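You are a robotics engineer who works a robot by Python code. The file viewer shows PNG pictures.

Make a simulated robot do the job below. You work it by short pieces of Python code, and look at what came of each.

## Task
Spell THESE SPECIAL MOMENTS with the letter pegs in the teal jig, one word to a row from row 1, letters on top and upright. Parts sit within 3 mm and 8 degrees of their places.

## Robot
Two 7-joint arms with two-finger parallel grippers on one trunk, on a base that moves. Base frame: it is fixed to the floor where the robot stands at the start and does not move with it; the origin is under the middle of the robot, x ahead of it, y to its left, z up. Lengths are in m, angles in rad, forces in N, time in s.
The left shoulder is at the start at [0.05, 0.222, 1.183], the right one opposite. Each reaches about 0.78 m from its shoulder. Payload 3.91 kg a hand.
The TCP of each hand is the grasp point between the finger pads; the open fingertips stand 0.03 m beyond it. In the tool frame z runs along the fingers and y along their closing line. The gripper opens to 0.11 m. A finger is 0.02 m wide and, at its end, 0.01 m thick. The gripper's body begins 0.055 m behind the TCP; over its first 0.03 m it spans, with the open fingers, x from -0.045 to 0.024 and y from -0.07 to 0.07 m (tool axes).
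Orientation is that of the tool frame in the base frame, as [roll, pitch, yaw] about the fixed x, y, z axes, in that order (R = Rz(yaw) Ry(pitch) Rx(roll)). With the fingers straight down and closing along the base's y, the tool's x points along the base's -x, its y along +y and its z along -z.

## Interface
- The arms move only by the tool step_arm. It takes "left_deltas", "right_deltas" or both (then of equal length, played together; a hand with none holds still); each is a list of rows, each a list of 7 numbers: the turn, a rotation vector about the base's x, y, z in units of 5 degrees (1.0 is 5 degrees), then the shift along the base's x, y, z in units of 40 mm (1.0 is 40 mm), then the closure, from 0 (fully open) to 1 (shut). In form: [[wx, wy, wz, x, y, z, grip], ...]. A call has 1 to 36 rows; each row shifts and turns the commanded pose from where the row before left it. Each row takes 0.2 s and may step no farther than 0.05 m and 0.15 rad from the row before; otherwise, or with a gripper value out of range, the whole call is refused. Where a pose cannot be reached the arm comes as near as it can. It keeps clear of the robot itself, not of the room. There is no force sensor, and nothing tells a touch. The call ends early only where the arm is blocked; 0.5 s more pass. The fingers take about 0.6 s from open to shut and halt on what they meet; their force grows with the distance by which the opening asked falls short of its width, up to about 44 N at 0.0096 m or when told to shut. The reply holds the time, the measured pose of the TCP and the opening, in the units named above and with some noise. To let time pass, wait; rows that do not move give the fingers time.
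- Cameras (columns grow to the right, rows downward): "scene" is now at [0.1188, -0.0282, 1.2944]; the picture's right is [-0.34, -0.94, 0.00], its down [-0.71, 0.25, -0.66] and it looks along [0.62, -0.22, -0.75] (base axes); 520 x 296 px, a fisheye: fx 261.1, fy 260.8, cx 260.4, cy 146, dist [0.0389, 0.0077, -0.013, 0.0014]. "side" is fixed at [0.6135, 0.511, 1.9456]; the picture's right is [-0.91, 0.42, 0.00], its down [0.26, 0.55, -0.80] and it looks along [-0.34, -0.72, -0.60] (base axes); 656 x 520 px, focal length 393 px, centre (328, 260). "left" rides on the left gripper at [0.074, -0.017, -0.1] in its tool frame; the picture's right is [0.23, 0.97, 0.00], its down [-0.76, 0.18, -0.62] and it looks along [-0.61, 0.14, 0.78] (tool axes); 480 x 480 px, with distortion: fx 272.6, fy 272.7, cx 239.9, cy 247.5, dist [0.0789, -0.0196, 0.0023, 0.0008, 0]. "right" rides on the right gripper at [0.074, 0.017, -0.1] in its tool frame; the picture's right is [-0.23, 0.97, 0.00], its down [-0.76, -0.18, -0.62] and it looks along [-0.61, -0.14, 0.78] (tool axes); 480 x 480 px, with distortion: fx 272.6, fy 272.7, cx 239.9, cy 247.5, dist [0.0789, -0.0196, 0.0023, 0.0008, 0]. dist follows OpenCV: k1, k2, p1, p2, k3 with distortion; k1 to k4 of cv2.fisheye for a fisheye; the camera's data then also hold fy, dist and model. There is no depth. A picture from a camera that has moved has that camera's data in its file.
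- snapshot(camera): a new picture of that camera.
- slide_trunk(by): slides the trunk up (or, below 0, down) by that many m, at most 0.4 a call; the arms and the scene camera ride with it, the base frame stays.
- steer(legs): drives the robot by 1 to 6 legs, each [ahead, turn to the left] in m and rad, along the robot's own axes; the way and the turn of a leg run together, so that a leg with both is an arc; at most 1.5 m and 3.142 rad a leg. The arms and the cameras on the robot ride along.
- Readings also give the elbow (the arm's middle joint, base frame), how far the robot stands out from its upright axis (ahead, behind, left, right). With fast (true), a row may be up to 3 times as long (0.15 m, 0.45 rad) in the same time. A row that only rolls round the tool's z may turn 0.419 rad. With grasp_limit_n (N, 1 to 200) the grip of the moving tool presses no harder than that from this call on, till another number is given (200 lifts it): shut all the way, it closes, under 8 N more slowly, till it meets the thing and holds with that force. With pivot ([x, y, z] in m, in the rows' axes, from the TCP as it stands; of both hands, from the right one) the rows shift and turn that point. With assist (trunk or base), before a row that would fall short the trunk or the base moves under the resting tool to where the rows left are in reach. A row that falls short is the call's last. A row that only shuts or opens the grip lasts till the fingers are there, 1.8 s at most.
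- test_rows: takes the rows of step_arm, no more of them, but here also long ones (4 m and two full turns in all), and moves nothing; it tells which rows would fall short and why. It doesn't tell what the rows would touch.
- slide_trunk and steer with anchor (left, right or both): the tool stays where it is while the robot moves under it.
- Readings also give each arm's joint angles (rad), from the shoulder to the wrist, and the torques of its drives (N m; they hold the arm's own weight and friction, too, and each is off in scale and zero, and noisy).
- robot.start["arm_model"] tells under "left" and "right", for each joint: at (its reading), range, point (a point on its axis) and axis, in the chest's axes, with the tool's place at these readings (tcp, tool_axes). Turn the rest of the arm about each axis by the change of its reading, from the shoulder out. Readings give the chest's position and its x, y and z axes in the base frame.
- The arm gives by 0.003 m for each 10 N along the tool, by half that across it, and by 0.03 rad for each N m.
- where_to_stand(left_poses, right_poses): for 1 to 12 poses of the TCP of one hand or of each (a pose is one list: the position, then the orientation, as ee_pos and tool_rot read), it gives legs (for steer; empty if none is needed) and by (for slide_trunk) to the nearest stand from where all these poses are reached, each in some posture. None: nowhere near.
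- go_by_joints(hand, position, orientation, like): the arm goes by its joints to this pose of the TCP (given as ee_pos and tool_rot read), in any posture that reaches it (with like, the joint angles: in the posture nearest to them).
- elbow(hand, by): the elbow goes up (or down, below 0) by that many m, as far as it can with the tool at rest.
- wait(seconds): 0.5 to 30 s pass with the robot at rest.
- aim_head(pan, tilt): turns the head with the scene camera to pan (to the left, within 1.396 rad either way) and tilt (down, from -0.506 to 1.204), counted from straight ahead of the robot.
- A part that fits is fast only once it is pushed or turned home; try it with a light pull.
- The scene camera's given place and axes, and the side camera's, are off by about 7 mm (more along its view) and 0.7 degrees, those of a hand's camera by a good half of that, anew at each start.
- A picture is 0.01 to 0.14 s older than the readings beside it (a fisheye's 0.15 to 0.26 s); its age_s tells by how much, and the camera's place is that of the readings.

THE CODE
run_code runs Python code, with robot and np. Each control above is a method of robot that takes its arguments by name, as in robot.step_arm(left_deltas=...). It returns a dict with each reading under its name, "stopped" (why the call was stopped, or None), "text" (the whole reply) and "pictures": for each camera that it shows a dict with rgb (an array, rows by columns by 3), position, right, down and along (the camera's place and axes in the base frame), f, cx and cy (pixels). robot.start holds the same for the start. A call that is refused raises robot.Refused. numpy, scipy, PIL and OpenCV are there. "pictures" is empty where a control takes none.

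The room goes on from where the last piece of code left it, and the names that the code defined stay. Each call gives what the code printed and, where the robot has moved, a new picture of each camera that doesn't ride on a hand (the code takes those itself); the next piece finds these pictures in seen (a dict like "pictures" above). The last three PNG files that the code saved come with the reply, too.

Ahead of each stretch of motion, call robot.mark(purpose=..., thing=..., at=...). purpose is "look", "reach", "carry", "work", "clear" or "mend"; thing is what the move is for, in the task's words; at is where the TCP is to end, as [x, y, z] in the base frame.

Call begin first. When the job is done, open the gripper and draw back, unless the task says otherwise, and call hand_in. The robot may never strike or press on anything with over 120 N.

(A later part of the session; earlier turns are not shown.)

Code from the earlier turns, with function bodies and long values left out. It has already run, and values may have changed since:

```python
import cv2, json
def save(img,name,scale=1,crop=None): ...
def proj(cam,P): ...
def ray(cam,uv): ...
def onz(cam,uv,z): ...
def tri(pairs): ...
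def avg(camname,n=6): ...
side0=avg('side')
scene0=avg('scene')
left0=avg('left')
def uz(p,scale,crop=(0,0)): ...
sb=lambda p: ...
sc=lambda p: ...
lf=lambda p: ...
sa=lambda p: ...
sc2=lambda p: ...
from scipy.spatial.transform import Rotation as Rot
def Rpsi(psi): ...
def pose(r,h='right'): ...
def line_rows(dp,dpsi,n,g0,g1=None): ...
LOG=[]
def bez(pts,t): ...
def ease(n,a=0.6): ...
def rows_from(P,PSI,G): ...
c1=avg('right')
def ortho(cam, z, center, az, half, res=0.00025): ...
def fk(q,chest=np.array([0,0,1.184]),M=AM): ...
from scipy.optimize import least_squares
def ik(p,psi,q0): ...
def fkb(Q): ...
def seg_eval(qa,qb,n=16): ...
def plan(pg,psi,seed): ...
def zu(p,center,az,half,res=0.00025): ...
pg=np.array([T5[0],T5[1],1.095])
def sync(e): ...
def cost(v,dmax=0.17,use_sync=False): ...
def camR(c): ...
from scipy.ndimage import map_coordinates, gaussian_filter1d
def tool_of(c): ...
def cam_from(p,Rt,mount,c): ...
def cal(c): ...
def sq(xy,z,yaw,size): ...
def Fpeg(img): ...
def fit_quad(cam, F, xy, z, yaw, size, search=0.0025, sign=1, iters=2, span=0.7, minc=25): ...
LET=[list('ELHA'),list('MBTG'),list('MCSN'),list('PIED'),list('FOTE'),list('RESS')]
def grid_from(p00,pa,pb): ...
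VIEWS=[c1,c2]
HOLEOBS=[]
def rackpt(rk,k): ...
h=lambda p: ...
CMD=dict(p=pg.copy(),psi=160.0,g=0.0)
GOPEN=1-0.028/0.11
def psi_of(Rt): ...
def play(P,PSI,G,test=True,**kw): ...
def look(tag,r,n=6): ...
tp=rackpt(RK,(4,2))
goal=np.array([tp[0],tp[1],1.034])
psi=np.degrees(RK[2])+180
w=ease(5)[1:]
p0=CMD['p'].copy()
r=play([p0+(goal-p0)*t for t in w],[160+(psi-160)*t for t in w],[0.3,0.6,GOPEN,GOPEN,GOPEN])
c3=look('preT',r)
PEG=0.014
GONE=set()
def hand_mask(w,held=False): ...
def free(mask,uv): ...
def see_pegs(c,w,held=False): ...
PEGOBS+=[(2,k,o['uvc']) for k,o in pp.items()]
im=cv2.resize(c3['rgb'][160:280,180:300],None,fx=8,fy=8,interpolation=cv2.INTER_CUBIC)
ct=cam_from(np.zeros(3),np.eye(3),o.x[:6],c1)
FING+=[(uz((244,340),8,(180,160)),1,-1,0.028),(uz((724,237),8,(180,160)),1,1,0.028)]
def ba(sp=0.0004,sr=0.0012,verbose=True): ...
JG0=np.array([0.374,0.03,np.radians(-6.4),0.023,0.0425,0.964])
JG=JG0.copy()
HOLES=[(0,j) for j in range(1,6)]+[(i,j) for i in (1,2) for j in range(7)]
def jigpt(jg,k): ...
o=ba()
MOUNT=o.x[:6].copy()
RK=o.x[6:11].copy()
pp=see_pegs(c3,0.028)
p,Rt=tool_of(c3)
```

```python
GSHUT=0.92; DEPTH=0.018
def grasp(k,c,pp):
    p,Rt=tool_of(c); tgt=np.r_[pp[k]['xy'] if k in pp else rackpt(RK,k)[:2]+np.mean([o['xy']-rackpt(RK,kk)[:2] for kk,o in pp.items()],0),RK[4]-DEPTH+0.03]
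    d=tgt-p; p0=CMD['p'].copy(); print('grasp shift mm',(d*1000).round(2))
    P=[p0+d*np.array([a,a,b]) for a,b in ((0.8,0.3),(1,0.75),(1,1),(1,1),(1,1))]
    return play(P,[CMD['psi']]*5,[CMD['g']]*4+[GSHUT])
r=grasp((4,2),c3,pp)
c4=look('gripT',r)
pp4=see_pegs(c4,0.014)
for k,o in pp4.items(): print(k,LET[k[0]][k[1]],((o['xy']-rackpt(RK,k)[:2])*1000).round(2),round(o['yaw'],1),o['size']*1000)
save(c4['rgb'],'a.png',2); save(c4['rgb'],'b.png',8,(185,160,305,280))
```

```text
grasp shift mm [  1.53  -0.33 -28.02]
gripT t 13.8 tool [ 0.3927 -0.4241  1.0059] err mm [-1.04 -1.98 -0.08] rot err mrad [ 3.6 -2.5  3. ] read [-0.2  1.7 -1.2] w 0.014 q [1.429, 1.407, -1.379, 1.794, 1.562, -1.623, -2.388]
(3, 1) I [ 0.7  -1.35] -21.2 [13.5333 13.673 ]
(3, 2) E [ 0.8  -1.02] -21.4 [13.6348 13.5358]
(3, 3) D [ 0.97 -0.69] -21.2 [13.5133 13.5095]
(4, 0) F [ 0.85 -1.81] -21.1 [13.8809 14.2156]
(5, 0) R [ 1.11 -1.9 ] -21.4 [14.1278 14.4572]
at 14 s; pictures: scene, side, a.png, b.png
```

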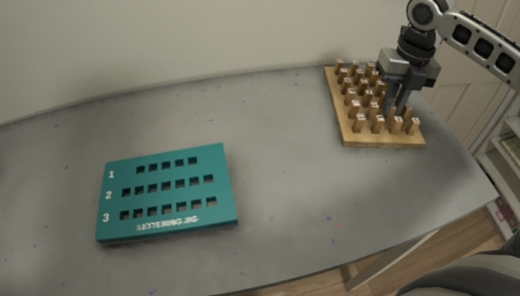

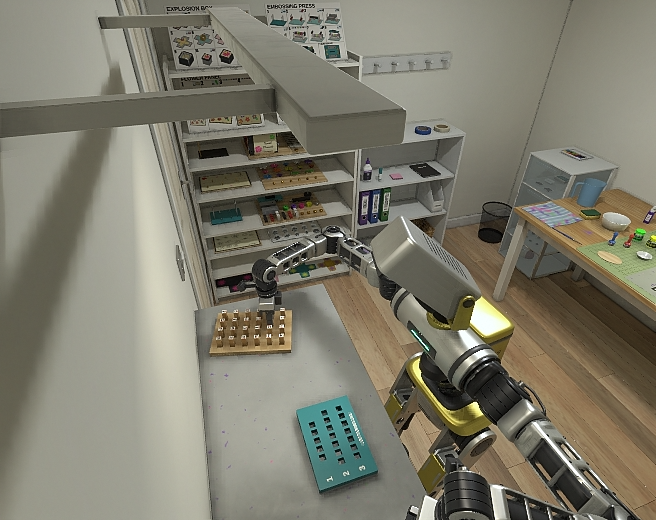

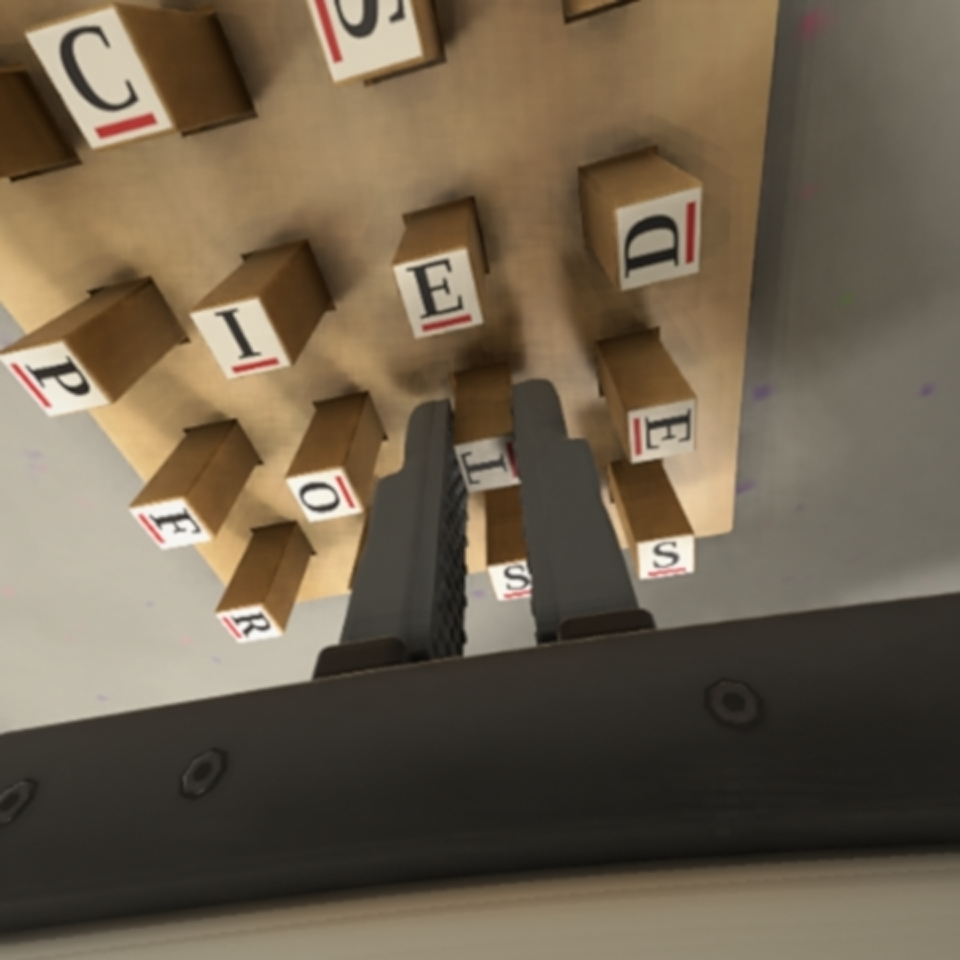

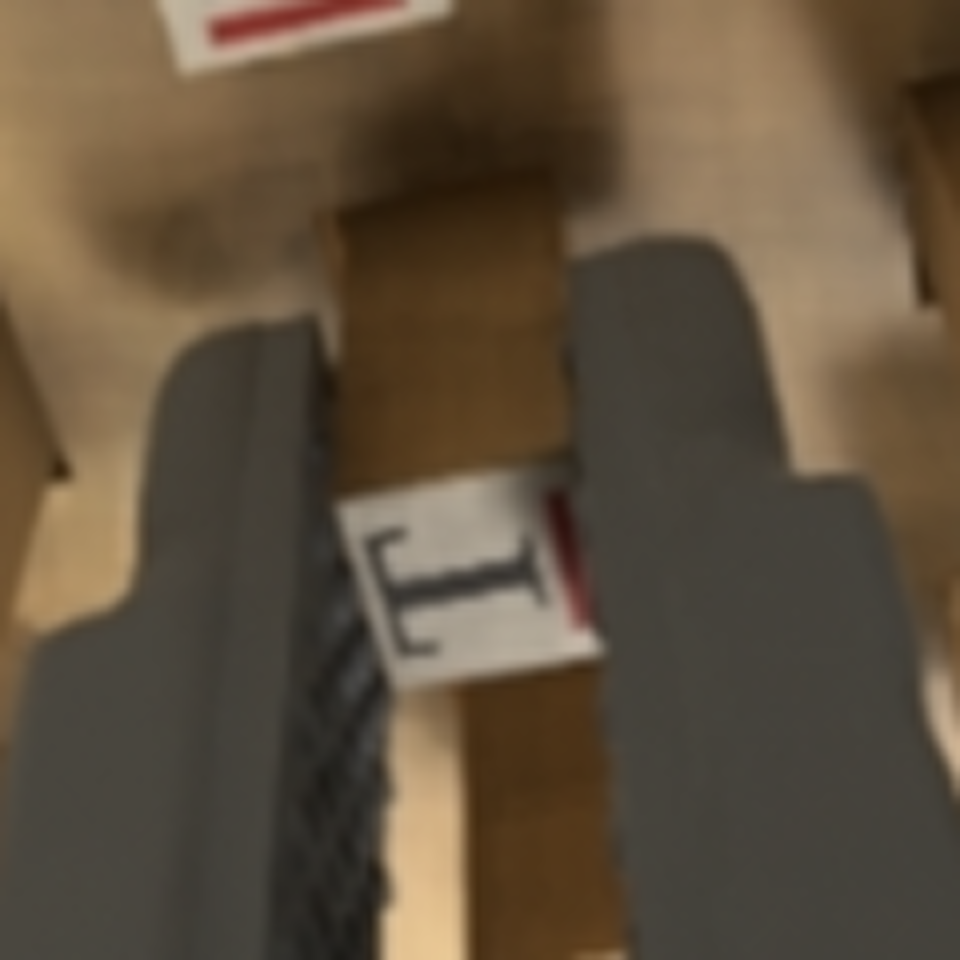

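```python
def prof(n,ramp=0.3):
    # smooth 0..1 profile with a flat middle speed
    t=(np.arange(n)+0.5)/n; v=np.minimum(1,np.minimum(t,1-t)/ramp); v=np.sin(v*np.pi/2); return np.cumsum(v)/v.sum()
def arc(p1,psi1,zup,lead,tail,vmax=0.040,wmax=7.0):
    # rise first (lead rows), travel, sink last (tail rows); the three overlap so the path flows
    p0=CMD['p']; psi0=CMD['psi']; p1=np.array(p1,float); dist=np.linalg.norm((p1-p0)[:2])
    n=int(max(np.ceil(dist/vmax*1.28),np.ceil(abs(psi1-psi0)/wmax*1.28),5)); h=np.r_[np.zeros(lead),prof(n),np.ones(tail)]; N=len(h)
    nu=lead+2; nd=tail+2
    up=np.r_[prof(nu,0.45),np.ones(N-nu)]; dn=np.r_[np.zeros(N-nd),prof(nd,0.45)]
    z=p0[2]+(zup-p0[2])*up+(p1[2]-zup)*dn
    P=[np.r_[p0[:2]+(p1-p0)[:2]*h[i],z[i]] for i in range(N)]
    return P,list(psi0+(psi1-psi0)*h)
JG0=np.array([0.3765,0.0235,np.radians(-6.6),0.023,0.0425,0.964]); JG=JG0.copy()
hp=jigpt(JG,(0,1)); print(hp)
P,PSI=arc([hp[0],hp[1],1.066],83.4,1.076,3,0)
print(np.c_[np.array(P),PSI].round(4))
robot.mark(purpose='carry',thing='letter peg T to row 1',at=[hp[0],hp[1],1.006])
r=play(P,PSI,[GSHUT]*len(P)); GONE.add((4,2))
c5=look('overjig',r)
save(c5['rgb'],'a.png',2); save(c5['rgb'],'b.png',8,(185,130,305,250))
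```

```text
[0.424  0.0643 0.964 ]
[[  0.3937  -0.4221   1.013  158.6806]
 [  0.3937  -0.4221   1.0307 158.6806]
 [  0.3937  -0.4221   1.0512 158.6806]
 [  0.3941  -0.4158   1.069  157.7027]
 [  0.3952  -0.3975   1.076  154.8729]
 [  0.397   -0.3692   1.076  150.4915]
 [  0.3992  -0.3339   1.076  145.0235]
 [  0.4016  -0.2953   1.076  139.0494]
 [  0.404   -0.2565   1.076  133.0464]
 [  0.4064  -0.2177   1.076  127.0433]
 [  0.4089  -0.1789   1.076  121.0403]
 [  0.4113  -0.1401   1.076  115.0372]
 [  0.4137  -0.1013   1.076  109.0342]
 [  0.4161  -0.0625   1.076  103.0312]
 [  0.4185  -0.0239   1.076   97.057 ]
 [  0.4207   0.0114   1.076   91.5891]
 [  0.4225   0.0397   1.076   87.2077]
 [  0.4236   0.058    1.071   84.3779]
 [  0.424    0.0643   1.066   83.4   ]]
overjig t 18.1 tool [0.4252 0.0629 1.0638] err mm [ 1.22 -1.42 -2.19] rot err mrad [1.1 2.9 1. ] read [-1.   0.5  1.4] w 0.014 q [1.681, 0.035, -1.478, 1.388, 1.663, -1.684, -0.091]
at 18 s; pictures: scene, side, a.png, b.png
```

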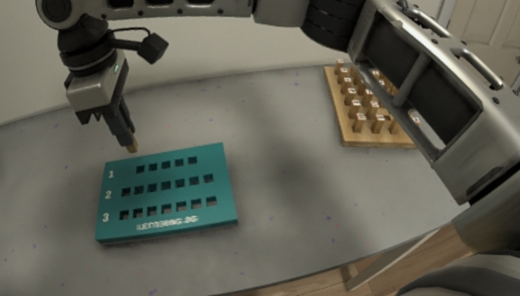

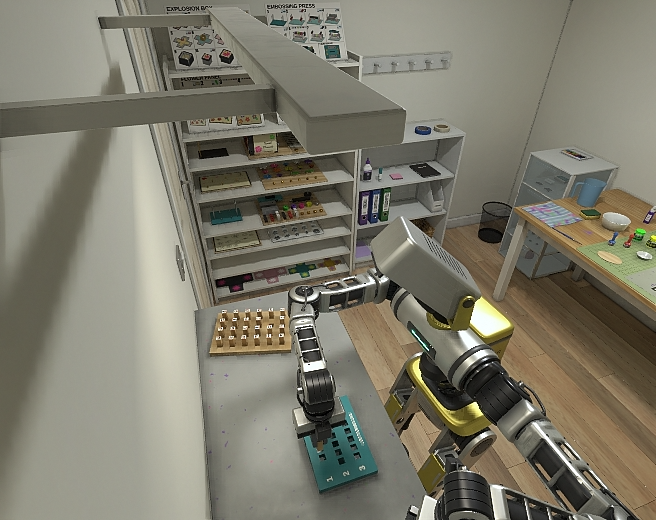

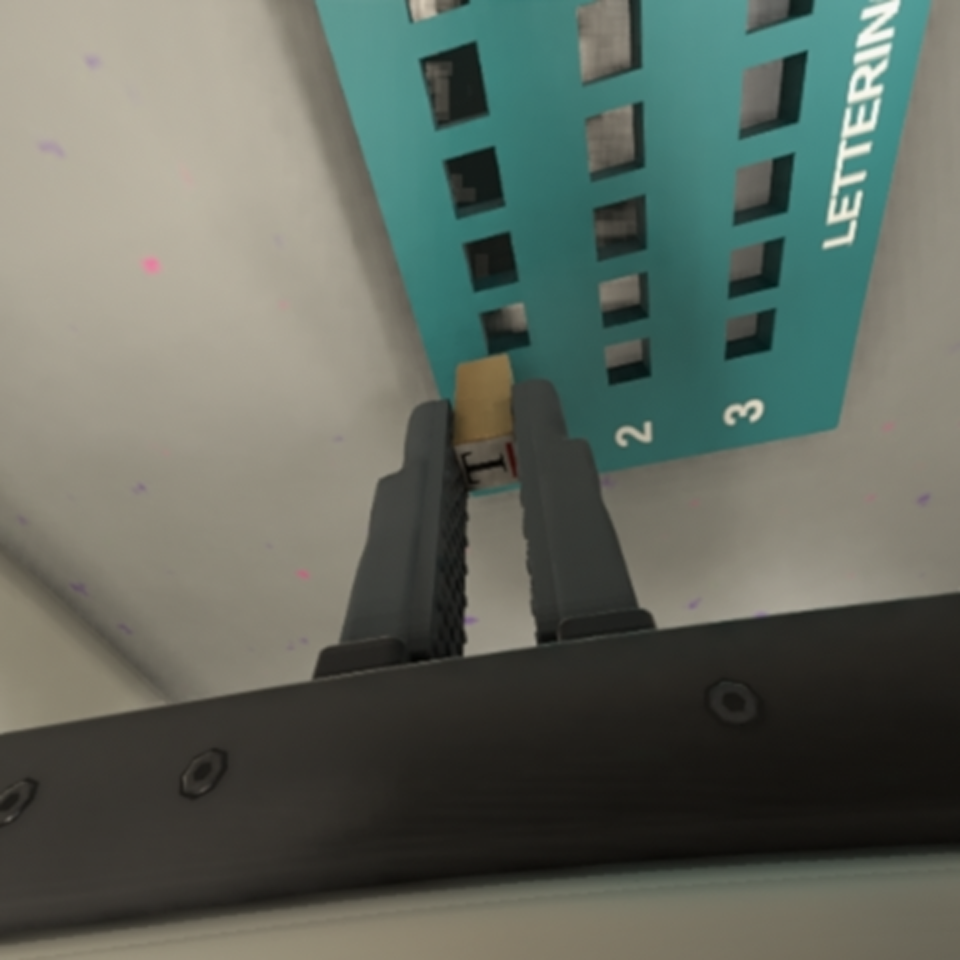

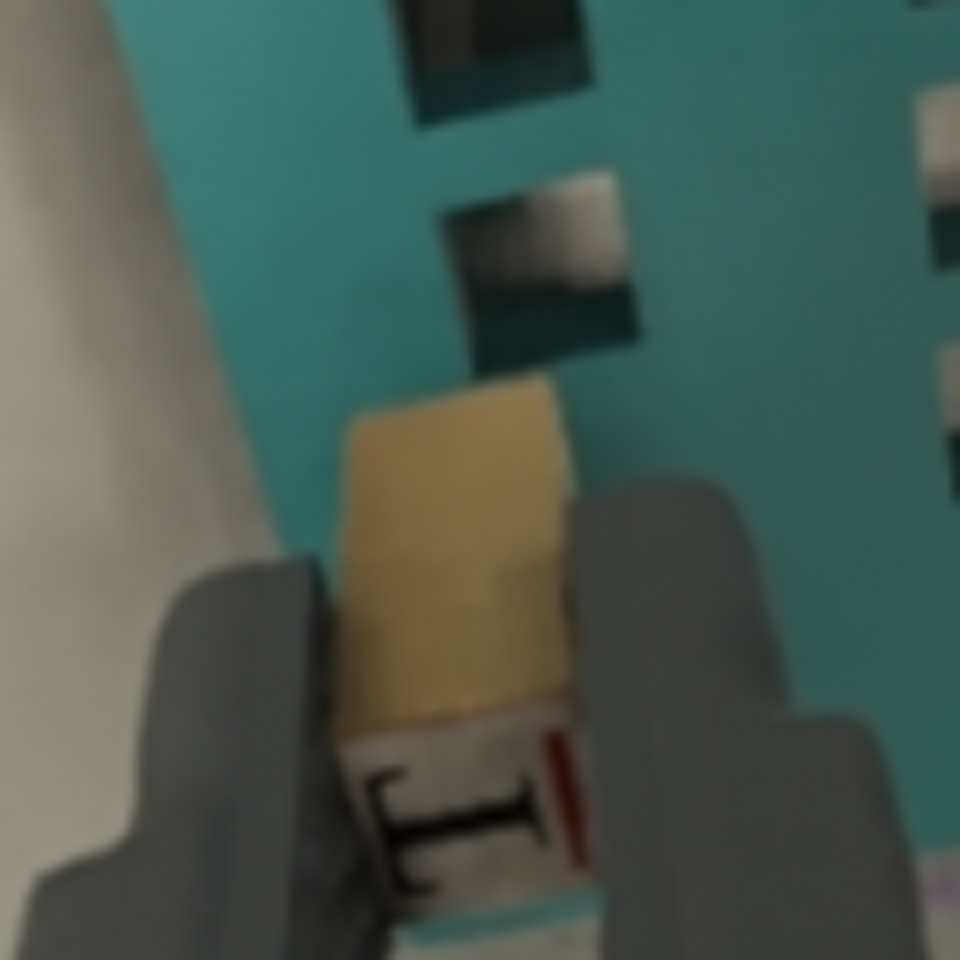

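```python
HOLE=0.0156; FILLED={}
def tool_avg(c,r):
    p,Rt=tool_of(c); p2,R2=pose(r)
    d=(R2*Rot.from_matrix(Rt).inv()).as_rotvec()
    return (p+p2)/2,Rot.from_rotvec(d/2).as_matrix()@Rt
k5=cal(c5)
man={(0,1):(505,328),(0,2):(491,261),(1,0):(628,361),(2,0):(750,334),(2,3):(773,95),(0,4):(454,86)}
W={k:onz(k5,h(v),0.964)[0] for k,v in man.items()}
o=least_squares(lambda x:np.concatenate([(jigpt(np.r_[x,0.964],k)-W[k])[:2] for k in W]),JG[:5],x_scale=0.001); print(o.x,np.degrees(o.x[2]),o.fun*1000)
JG[:5]=o.x
def Fhole(img):
    f=img.astype(float); return (f[...,1]+f[...,2])/2-f[...,0]
def see_holes(c,w,held=True,cam=None,search=0.002,verbose=False):
    k_=cal(c) if cam is None else cam; F=Fhole(c['rgb']); mask=hand_mask(w,held); out={}
    for k in FILLED:
        P=jigpt(JG,k); B=np.vstack([sq(P,P[2],np.degrees(JG[2]),0.017),sq(P,0.996,np.degrees(JG[2]),0.018)])
        cv2.fillConvexPoly(mask,cv2.convexHull(proj(k_,B).round().astype(np.int32)),1)
    for k in HOLES:
        if k in FILLED: continue
        P=jigpt(JG,k)
        if not free(mask,proj(k_,sq(P,P[2],np.degrees(JG[2]),HOLE+0.001))): continue
        o=fit_quad(k_,F,P[:2],P[2],np.degrees(JG[2]),HOLE,search=search,sign=-1)
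        if o is None: continue
        if verbose: print(k,((o['xy']-P[:2])*1000).round(2),round(o['yaw'],1),(o['size']*1000).round(2),o['con'][:,0].round(),(o['con'][:,1]*1000).round(2))
        if o['con'][:,0].min()<8 or o['con'][:,1].max()>0.0002 or np.abs(o['size']-HOLE).max()>0.001: continue
        out[k]=o
    return out
hh=see_holes(c5,0.014,verbose=True)
im=cv2.resize(c5['rgb'],None,fx=4,fy=4,interpolation=cv2.INTER_CUBIC)
for o in hh.values(): cv2.polylines(im,[np.round(((o['uv']+0.5)*4-0.5)*16).astype(np.int32)],True,(255,0,0),1,cv2.LINE_AA,4)
save(im[:1000,700:1750],'a.png')
ct=cam_from(np.zeros(3),np.eye(3),MOUNT,c1)
z8=lambda p: uz(p,8,(185,130)); z9=lambda p: uz(p,8,(185,160))
print('top (grip pic)',onz(ct,[z9((333,503)),z9((392,692)),z9((606,655))],0.0115)*1000)
print('top (now)',onz(ct,[z8((333,743)),z8((392,932)),z8((565,700))],0.0115)*1000)
for zb in (0.05,0.055,0.06,0.065): print(zb,onz(ct,[z8((348,417)),z8((550,374))],zb)*1000)
```

```text
[ 0.3718  0.0266 -0.1129  0.023   0.0422] -6.47006601428855 [ 0.1922  0.0517  0.1305  0.1045 -0.1289  0.0151  0.0329 -0.1139  0.017  -0.0219 -0.2437 -0.0354]
(0, 2) [0.13 0.38] -6.3 [15.63 15.65] [30. 20. 27. 37.] [0.03 0.03 0.03 0.02]
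(0, 3) [0.12 0.43] -6.2 [15.55 15.76] [34. 30. 33. 42.] [0.03 0.03 0.03 0.02]
(0, 4) [0.11 0.4 ] -6.4 [15.54 15.76] [37. 43. 39. 44.] [0.02 0.02 0.04 0.04]
(1, 0) [0.31 0.17] -6.3 [15.8  16.15] [19. 11. 16. 23.] [0.04 0.07 0.04 0.03]
(1, 1) [0.26 0.03] -5.9 [16.03 15.95] [24. 11. 18. 30.] [0.07 0.05 0.03 0.04]
(1, 2) [0.28 0.29] -6.3 [15.87 15.73] [30. 20. 26. 31.] [0.02 0.04 0.04 0.02]
(1, 3) [0.39 0.18] -6.1 [15.96 15.94] [41. 23. 30. 48.] [0.03 0.05 0.03 0.06]
(2, 0) [0.31 0.22] -6.5 [15.84 15.69] [23. 16. 21. 26.] [0.05 0.04 0.03 0.02]
(2, 1) [0.38 0.15] -6.2 [15.94 15.82] [30. 19. 24. 34.] [0.05 0.04 0.03 0.03]
(2, 2) [0.43 0.16] -6.4 [15.94 15.79] [40. 26. 31. 41.] [0.04 0.02 0.02 0.03]
(2, 3) [0.45 0.16] -6.4 [15.96 15.8 ] [46. 33. 32. 47.] [0.04 0.03 0.02 0.04]
top (grip pic) [[ 7.5118 -6.6573 11.5   ]
 [-6.2737 -6.6745 11.5   ]
 [-6.4963  6.2572 11.5   ]]
top (now) [[ 7.5118 -6.6573 11.5   ]
 [-6.2737 -6.6745 11.5   ]
 [ 7.2898  6.4903 11.5   ]]
0.05 [[ 9.0438 -6.4652 50.    ]
 [ 8.9026  7.7107 50.    ]]
0.055 [[ 6.8264 -7.1839 55.    ]
 [ 6.6803  7.4952 55.    ]]
0.06 [[ 4.6091 -7.9026 60.    ]
 [ 4.4579  7.2796 60.    ]]
0.065 [[ 2.3918 -8.6212 65.    ]
 [ 2.2356  7.064  65.    ]]
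at 18 s; pictures: a.png
```

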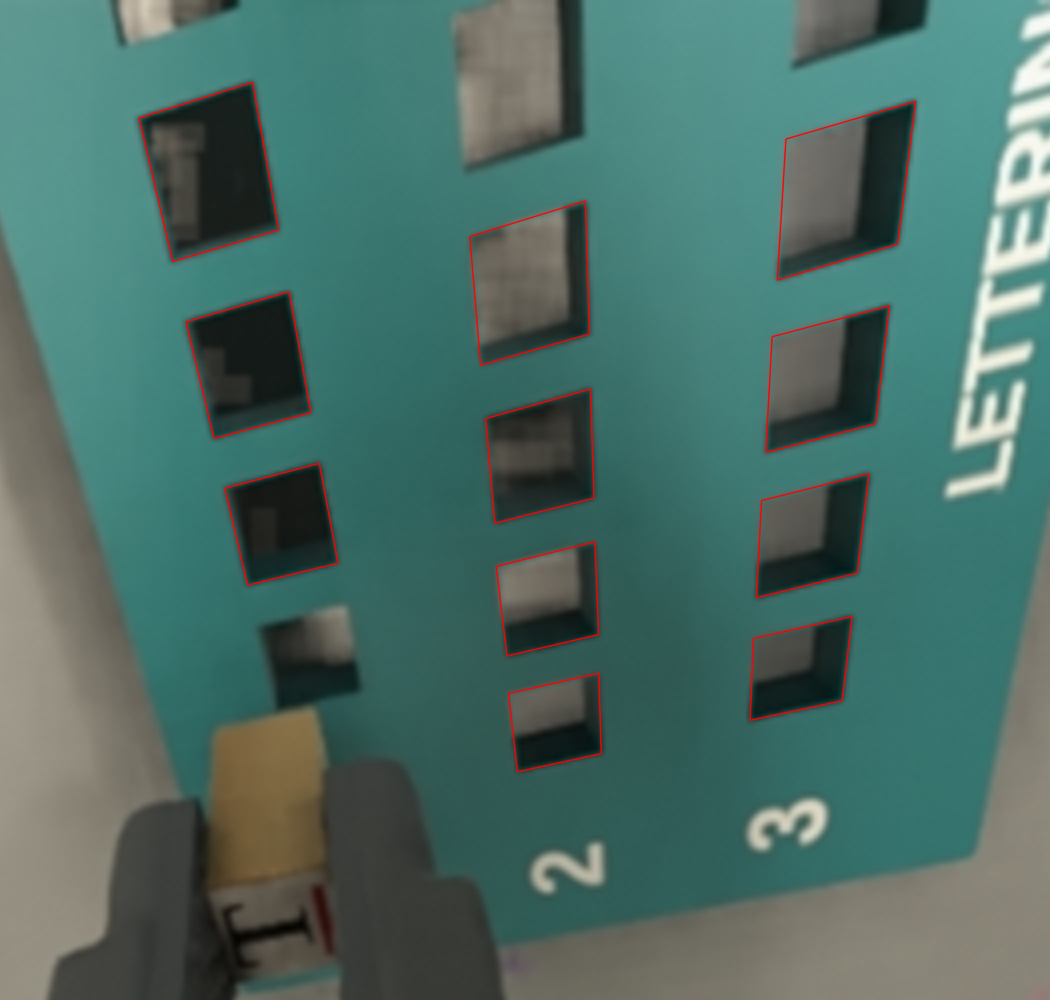

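```python
hh=see_holes(c5,0.014)
o=least_squares(lambda x:np.concatenate([(jigpt(np.r_[x,0.964],k)[:2]-hh[k]['xy']) for k in hh]),JG[:5],x_scale=0.001); print(o.x.tolist(),np.degrees(o.x[2]),(o.fun*1000).round(2))
JG[:5]=o.x
def side_view(cam,origin,u,half,zr,res=0.0001):
    X,Z=np.meshgrid(np.arange(-half,half,res),np.arange(zr[1],zr[0],-res))
    P=np.array([origin[0],origin[1],0])+X.reshape(-1,1)*np.r_[u,0]+Z.reshape(-1,1)*np.array([0,0,1.])
    uv=proj(cam,P).astype(np.float32)
    return cv2.remap(cam['rgb'],uv[:,0].reshape(X.shape),uv[:,1].reshape(X.shape),cv2.INTER_CUBIC)
a=JG[2]; U=np.array([np.cos(a),np.sin(a)]); V=np.array([-np.sin(a),np.cos(a)])
ims=[side_view(k5,jigpt(JG,(2,0))[:2]+V*HOLE/2,U,0.015,(0.93,0.97)),side_view(k5,jigpt(JG,(2,2))[:2]-U*HOLE/2,V,0.015,(0.93,0.97)),side_view(k5,jigpt(JG,(1,0))[:2]+V*HOLE/2,U,0.015,(0.93,0.97))]
save(np.hstack([i[:400,:300] for i in ims]),'a.png')
sc5=avg('scene',10); save(sc5['rgb'],'b.png',12,(100,110,165,180))
p,Rt=tool_avg(c5,r)
for z in (0.03,0.0535,0.0615):
    print(z,((proj(sc5,[p+Rt@np.array([x,0.007 if z>0.03 else 0.012,z]) for x in (-0.007,0.007)])-[100,110]+0.5)*12).round())
save(scene0['rgb'],'c.png',6,(85,130,250,260))
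```

```text
[0.37214027164124724, 0.026889009338561823, -0.11160023386737376, 0.02299141506598497, 0.042039983206204515] -6.39422239327347 [-0.01 -0.07  0.03 -0.08  0.08 -0.03 -0.1   0.02 -0.02  0.18 -0.01 -0.05 -0.08  0.09  0.06 -0.1   0.02 -0.01  0.01  0.    0.02  0.04]
0.03 [[366. 359.]
 [470. 339.]]
0.0535 [[433. 454.]
 [533. 436.]]
0.0615 [[454. 495.]
 [552. 477.]]
at 18 s; pictures: a.png, b.png, c.png
```

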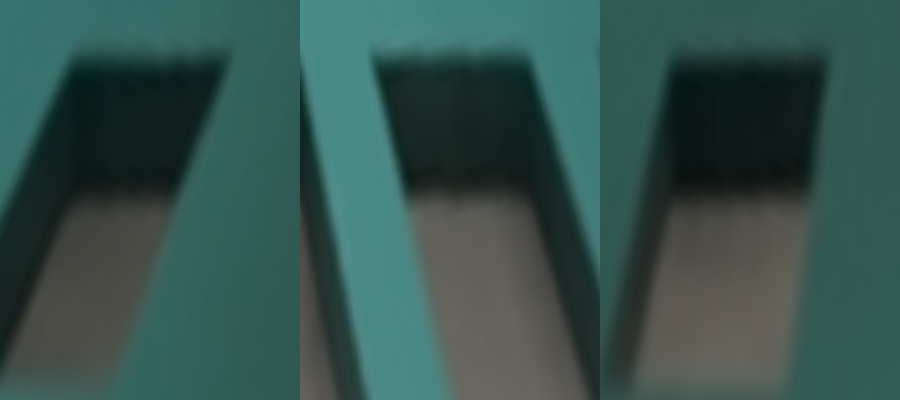

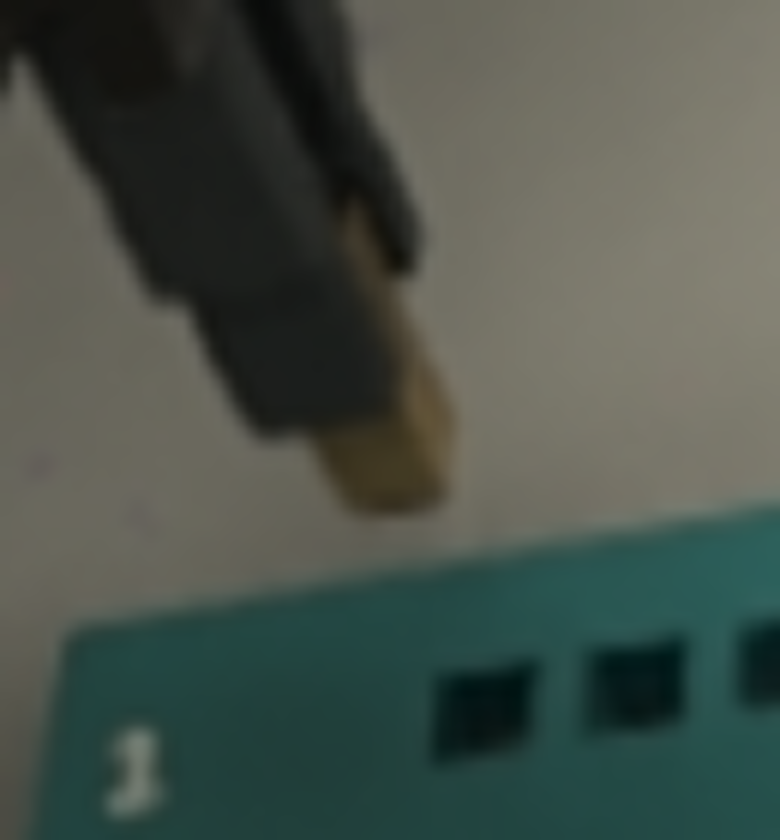

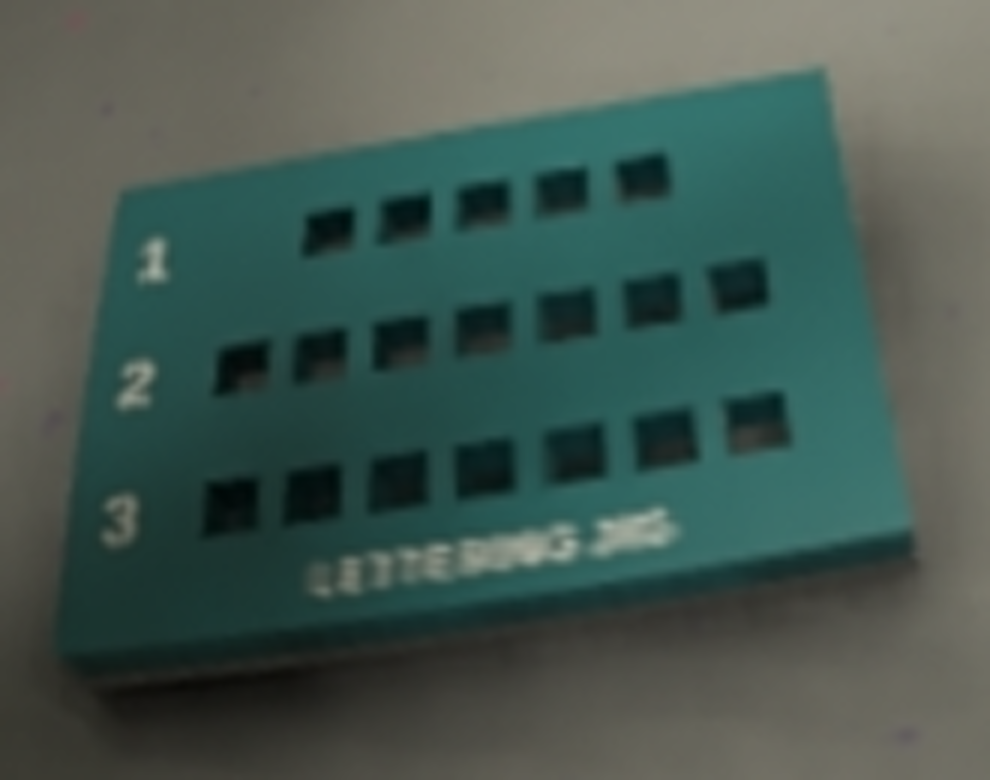

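```python
def refine(c,r,obs):
    # obs: list of (world point, pixel). Tool pose that fits the known model, with the readings as a weak prior
    p,Rt=tool_avg(c,r); W=np.array([a for a,b in obs]); UV=np.array([b for a,b in obs])
    def f(x):
        cam=cam_from(p+x[:3],Rot.from_rotvec(x[3:]).as_matrix()@Rt,MOUNT,c)
        return np.r_[((proj(cam,W)-UV)/0.15).ravel(),x[:2]/0.003,x[2]/0.0006,x[3:5]/0.0012,x[5]/0.01]
    o=least_squares(f,np.zeros(6),x_scale=0.001,loss='soft_l1',f_scale=2)
    return p+o.x[:3],Rot.from_rotvec(o.x[3:]).as_matrix()@Rt,o.x,np.sqrt(np.mean(o.fun[:2*len(W)]**2))*0.15
def edge1d(cam,F,Pfun,d,tt,sign):
    P=np.array([[Pfun(t,x) for x in d] for t in tt]); uv=proj(cam,P.reshape(-1,3))
    I=map_coordinates(F,[uv[:,1],uv[:,0]],order=3,mode='nearest').reshape(len(tt),len(d)).mean(0)
    g=sign*gaussian_filter1d(I,3,order=1,mode='nearest'); k=int(np.argmax(g)); lo=max(0,k-14); hi=min(len(d),k+15)
    w=np.maximum(g[lo:hi]-0.5*g[k],0); return (w@d[lo:hi])/w.sum(),g[lo:hi].sum()
def peg_in_hand(c,ztop=0.0115):
    ct=cam_from(np.zeros(3),np.eye(3),MOUNT,c); f=c['rgb'].astype(float); F=f[...,0]-f[...,2]
    d=np.arange(-0.0035,0.0035,0.00005); tt=np.linspace(-0.0045,0.004,13)
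    xb,cb=edge1d(ct,F,lambda t,x:[0.007+x,t,ztop+0.042],d,tt,-1)
    xt,ctp=edge1d(ct,F/(f.sum(2)+30)*200,lambda t,x:[0.007+x,t,ztop],d,np.linspace(-0.005,0.001,11),1)
    d2=np.arange(-0.002,0.002,0.00005); zz=np.linspace(ztop+0.031,ztop+0.039,9)
    yl,cl=edge1d(ct,F,lambda t,x:[0.007+xb,-0.007+x,t],d2,zz,1)
    return dict(xb=xb,xt=xt,yl=yl,con=(round(cb),round(ctp),round(cl)))
pih=peg_in_hand(c5); print(pih)
hh=see_holes(c5,0.014); p,Rt,dx,rms=refine(c5,r,[(jigpt(JG,k),o['uvc']) for k,o in hh.items()]); print(p,dx*1000,rms)
LPEG=0.045
tip=p+Rt@np.array([pih['xb'],0.0001,0.0115+LPEG]); hp=jigpt(JG,(0,1)); d=hp+[0,0,0.004]-tip; print(d*1000, psi_of(Rt))
p0=CMD['p'].copy(); dpsi=np.degrees(JG[2])+90-psi_of(Rt); ps0=CMD['psi']
P=[p0+d*np.array([a,a,b]) for a,b in ((0.5,0.2),(0.9,0.6),(1,0.9),(1,1))]
r=play(P,[ps0+dpsi*a for a in (0.5,1,1,1)],[GSHUT]*4)
c6=look('preins',r)
pih=peg_in_hand(c6); print(pih)
hh=see_holes(c6,0.014,verbose=True); p,Rt,dx,rms=refine(c6,r,[(jigpt(JG,k),o['uvc']) for k,o in hh.items()]); print(p,dx*1000,rms)
tip=p+Rt@np.array([pih['xb'],0.0001,0.0115+LPEG]); print('hole - tip',(hp-tip)*1000,psi_of(Rt))
save(c6['rgb'],'a.png',2); save(c6['rgb'],'b.png',8,(185,130,305,250))
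```

```text
{'xb': np.float64(0.0004573304756697258), 'xt': np.float64(0.0004086186707514082), 'yl': np.float64(-4.86511492269869e-05), 'con': (64, 21, 71)}
[0.4252 0.0629 1.0639] [ 0.4796 -0.2254 -0.619  -0.0795 -0.3292  0.3213] 0.09727761516446586
[ -5.8664   5.3894 -39.3849] 83.44628054543949
preins t 19.4 tool [0.4197 0.0685 1.0268] err mm [ 1.52 -1.21  0.22] rot err mrad [ 1.2  2.1 -2.5] read [-1.   0.8 -0.1] w 0.014 q [1.642, 0.026, -1.541, 1.412, 1.637, -1.614, -0.068]
{'xb': np.float64(0.0004974802697348058), 'xt': np.float64(0.000408129131061809), 'yl': np.float64(5.29059212809474e-06), 'con': (38, 20, 51)}
(0, 2) [-0.28 -0.26] -6.2 [15.79 15.8 ] [27. 19. 29. 39.] [0.05 0.02 0.03 0.03]
(0, 3) [-0.37 -0.32] -6.5 [15.84 15.86] [32. 32. 38. 48.] [0.03 0.05 0.03 0.02]
(0, 4) [-0.47 -0.43] -6.8 [15.78 15.86] [34. 51. 47. 49.] [0.03 0.02 0.03 0.02]
(1, 0) [-0.33 -0.03] -6.7 [16.14 16.04] [18. 12. 16. 22.] [0.05 0.05 0.05 0.03]
(1, 1) [-0.37 -0.12] -6.5 [16.   15.99] [21. 11. 19. 29.] [0.06 0.08 0.04 0.04]
(1, 2) [-0.44 -0.15] -6.4 [15.93 15.83] [30. 20. 29. 36.] [0.04 0.05 0.02 0.03]
(1, 3) [-0.46 -0.29] -6.3 [16.04 16.02] [46. 26. 32. 54.] [0.03 0.02 0.04 0.04]
(2, 0) [-0.49  0.14] -6.6 [15.94 15.82] [24. 17. 24. 29.] [0.06 0.04 0.04 0.03]
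(2, 1) [-0.54  0.02] -6.6 [15.98 15.93] [34. 20. 26. 37.] [0.02 0.04 0.04 0.02]
(2, 2) [-0.58 -0.07] -6.5 [15.98 15.88] [45. 31. 34. 46.] [0.02 0.03 0.02 0.03]
(2, 3) [-0.63 -0.15] -6.5 [16.01 15.94] [51. 36. 35. 51.] [0.02 0.03 0.03 0.02]
[0.42   0.069  1.0263] [ 0.8056  0.0733 -0.4716 -0.1572 -0.2071  1.2395] 0.04534871354230038
hole - tip [-0.6706 -0.6128 -5.7957] 83.53623425510719
at 19 s; pictures: scene, side, a.png, b.png
```

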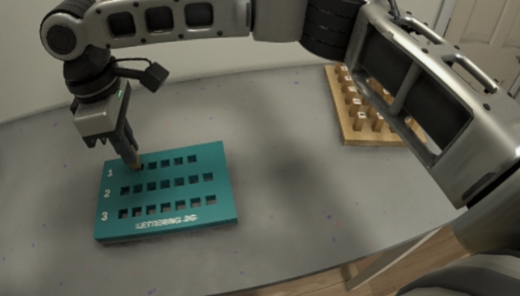

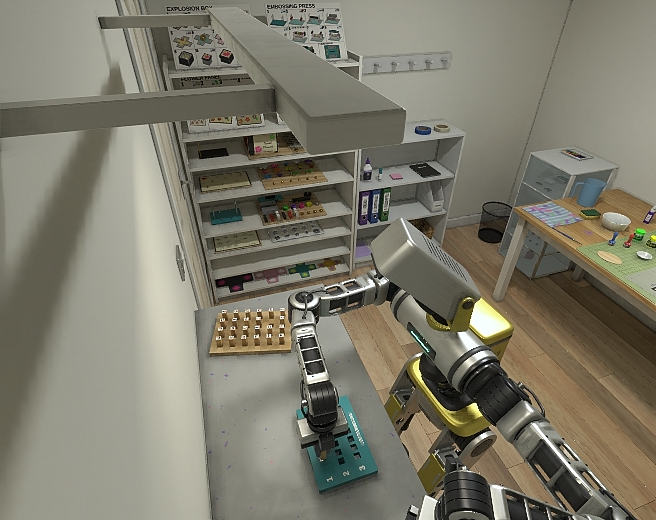

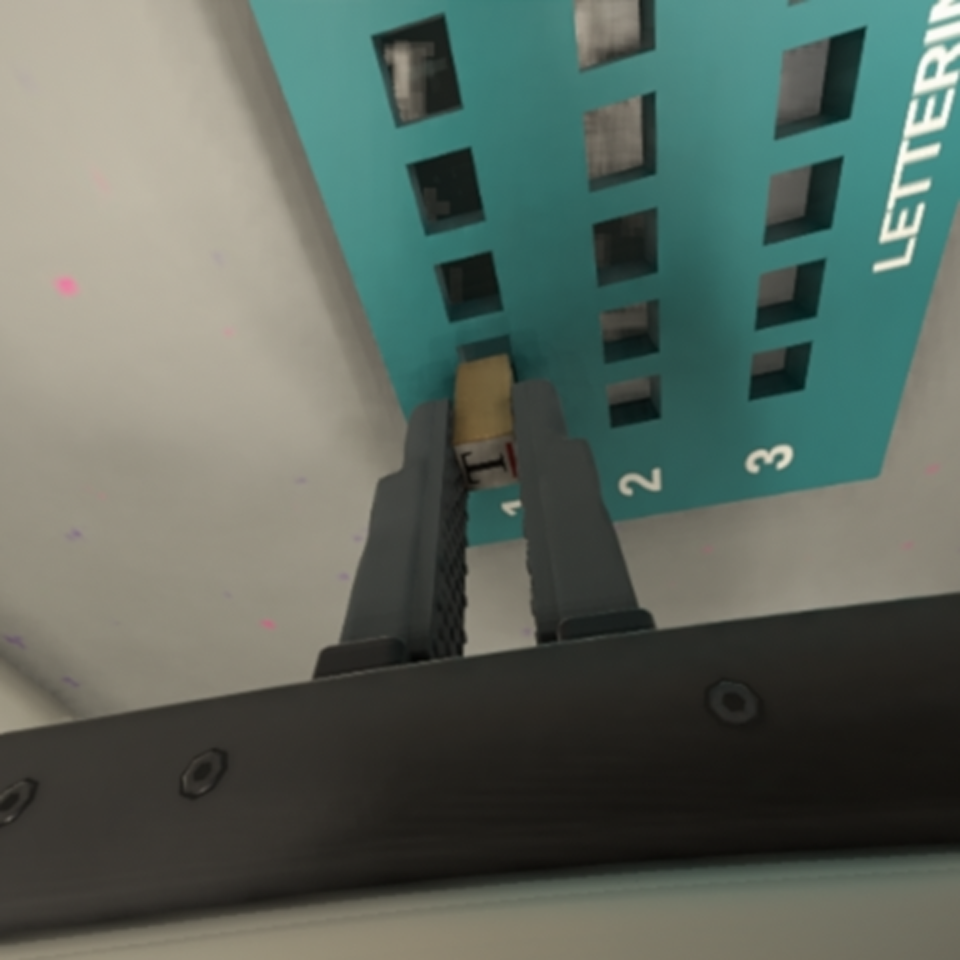

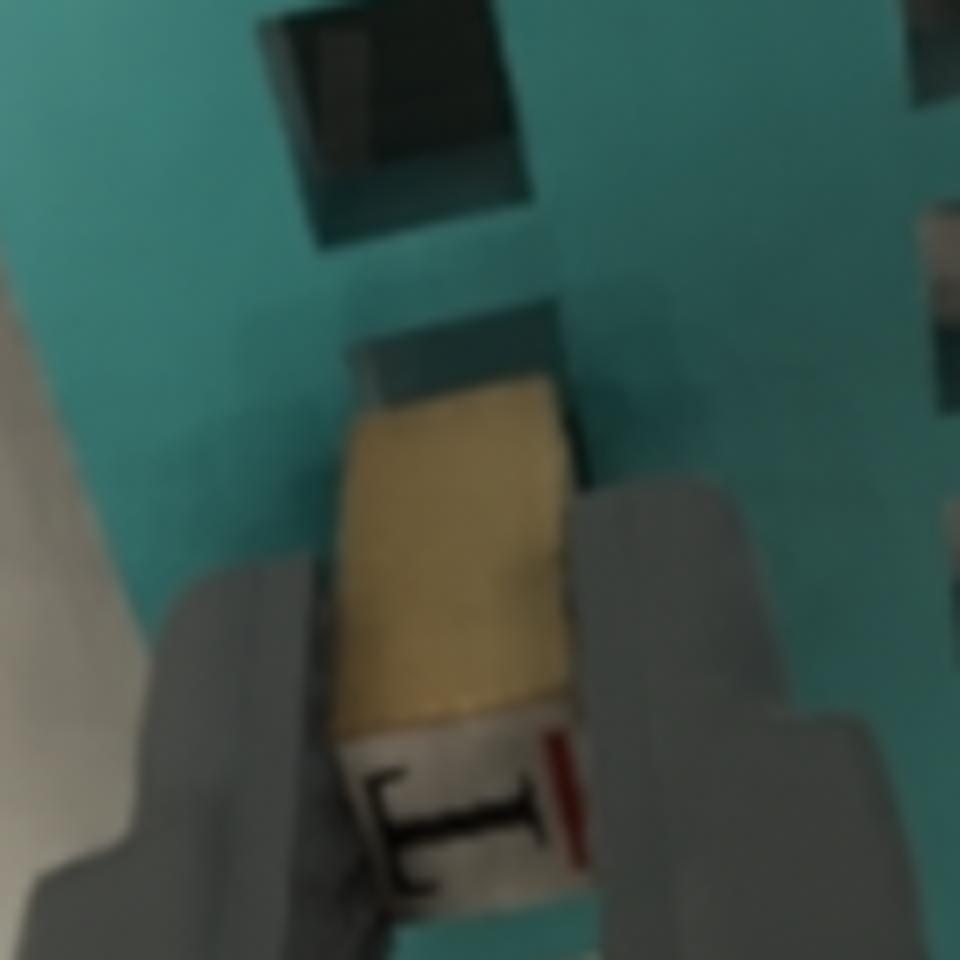

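```python
d=hp-tip; d[2]-=0.014+0.0008; p0=CMD['p'].copy()
P=[p0+d*np.array([a,a,b]) for a,b in ((1,0.08),(1,0.3),(1,0.6),(1,0.87),(1,1))]
r=play(P,[CMD['psi']]*5,[GSHUT]*5)
c7=look('ins',r); print(r['right_joint torques'],LOG[-2][1]['right_joint torques'])
pih=peg_in_hand(c7); print(pih)
hh=see_holes(c7,0.014); p,Rt,dx,rms=refine(c7,r,[(jigpt(JG,k),o['uvc']) for k,o in hh.items()]); print(p,dx*1000,rms,CMD)
tip=p+Rt@np.array([0.0005,0.0001,0.0115+LPEG]); print('hole - tip',(hp-tip)*1000,psi_of(Rt))
save(c7['rgb'],'a.png',2); save(c7['rgb'],'b.png',8,(185,130,305,250))
```

```text
ins t 20.6 tool [0.4173 0.068  1.0082] err mm [-0.18 -1.12  2.17] rot err mrad [-3.2 -0.9 -1.5] read [ 0.2  0.7 -0.1] w 0.014 q [1.609, 0.028, -1.562, 1.421, 1.607, -1.59, -0.063]
[10.0, -0.46, 4.18, -0.5, -0.02, 1.21, 0.01] [12.56, 1.07, 5.4, -1.14, -0.14, -0.02, -0.08]
{'xb': np.float64(-0.003148812295108616), 'xt': np.float64(0.000451849525881989), 'yl': np.float64(-0.0010961184558369848), 'con': (16, 20, 37)}
[0.419  0.068  1.0075] [ 1.5763 -0.3643 -0.5957 -0.3174 -0.0598  1.1009] 0.051377691423821946 {'p': array([0.4175, 0.0691, 1.006 ]), 'psi': np.float64(83.55949706128705), 'g': 0.92}
hole - tip [ 0.1918  0.6164 12.9481] 83.50078848531302
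at 21 s; pictures: scene, side, a.png, b.png
```

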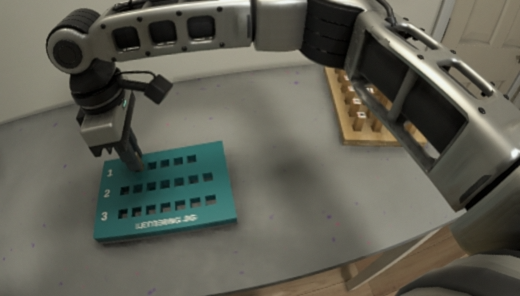

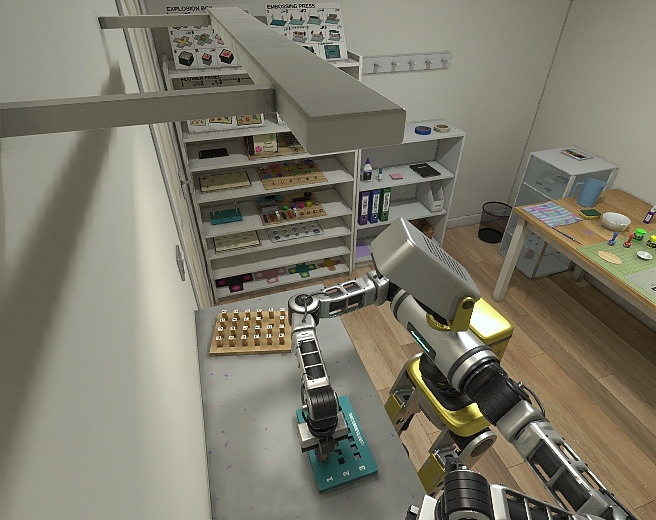

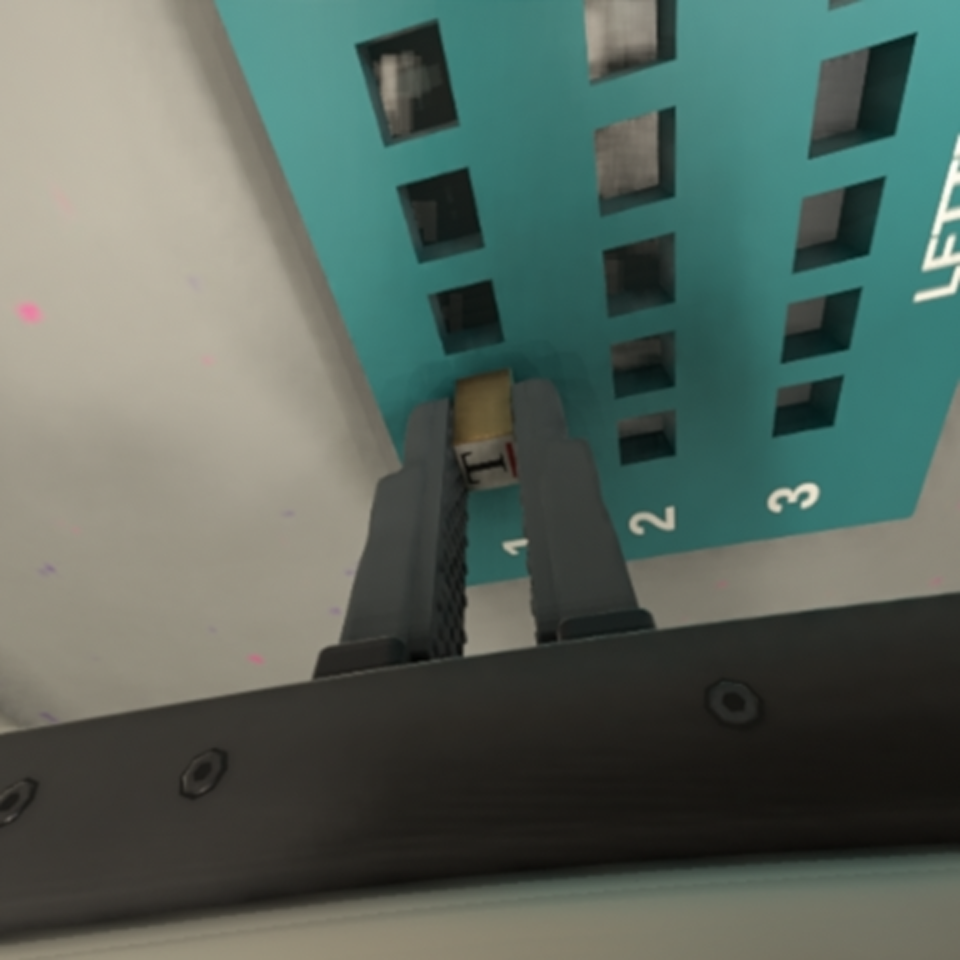

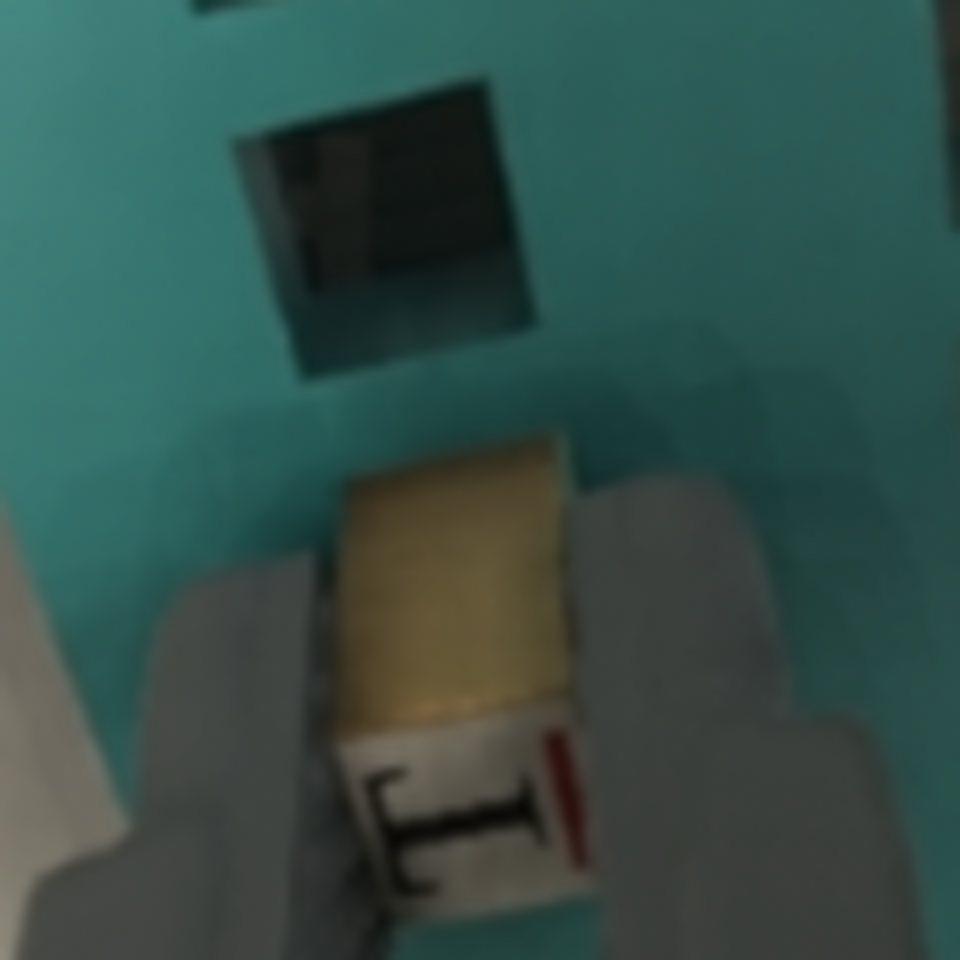

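```python
sc7=avg('scene',8); sd7=avg('side',4)
p,Rt=tool_avg(c7,r)
def overlay(cam,pts,crop,scale):
    im=cv2.resize(cam['rgb'][crop[1]:crop[3],crop[0]:crop[2]],None,fx=scale,fy=scale,interpolation=cv2.INTER_CUBIC)
    for P,col in pts:
        uv=(proj(cam,P)-crop[:2]+0.5)*scale-0.5
        cv2.polylines(im,[uv.round().astype(np.int32)],True,col,1,cv2.LINE_AA)
    return im
box=lambda x0,x1,y,z: np.array([p+Rt@np.array(v) for v in ([x0,y,z],[x1,y,z],[x1,-y,z],[x0,-y,z])])
pts=[(box(-0.01,0.01,0.017,0.03),(0,255,0)),(box(-0.045,0.024,0.07,-0.055),(255,0,0)),(box(-0.045,0.024,0.07,-0.085),(255,0,0)),(box(-0.07,0.07,0.07,-0.12),(255,255,0))]
save(overlay(sc7,pts,np.array([30,0,200,180]),6),'a.png')
save(overlay(sd7,pts,np.array([270,350,380,480]),8),'b.png')
save(side0['rgb'],'c.png',8,(270,285,370,400))
for nm,k,ps in (('H',(0,2),-21.3),('E',(0,0),-21.3),('L',(0,1),68.7),('A',(0,3),68.7),('T',(1,2),-111.3)):
    P=rackpt(RK,k)+[0,0,0.012]; q,e=ik(P,ps,np.array([1.5,1.1,-1.5,1.2,1.5,-1.6,-np.radians(ps)])); print(nm,q.round(2),e)
```

```text
H [ 1.56  0.88 -1.48  0.81  1.51 -1.62  0.3 ] 1.5418360650350977e-06
E [ 1.56  0.75 -1.48  0.84  1.51 -1.62  0.46] 1.3535991421536407e-06
L [ 1.56  0.82 -1.48  0.84  1.51 -1.62 -1.18] 1.3545498417449862e-06
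A [ 1.56  0.92 -1.48  0.75  1.51 -1.62 -1.37] 1.9931629211108566e-06
T [ 1.54  1.05 -1.47  1.14  1.53 -1.63  2.03] 1.5681101172607175e-07
at 21 s; pictures: a.png, b.png, c.png
```

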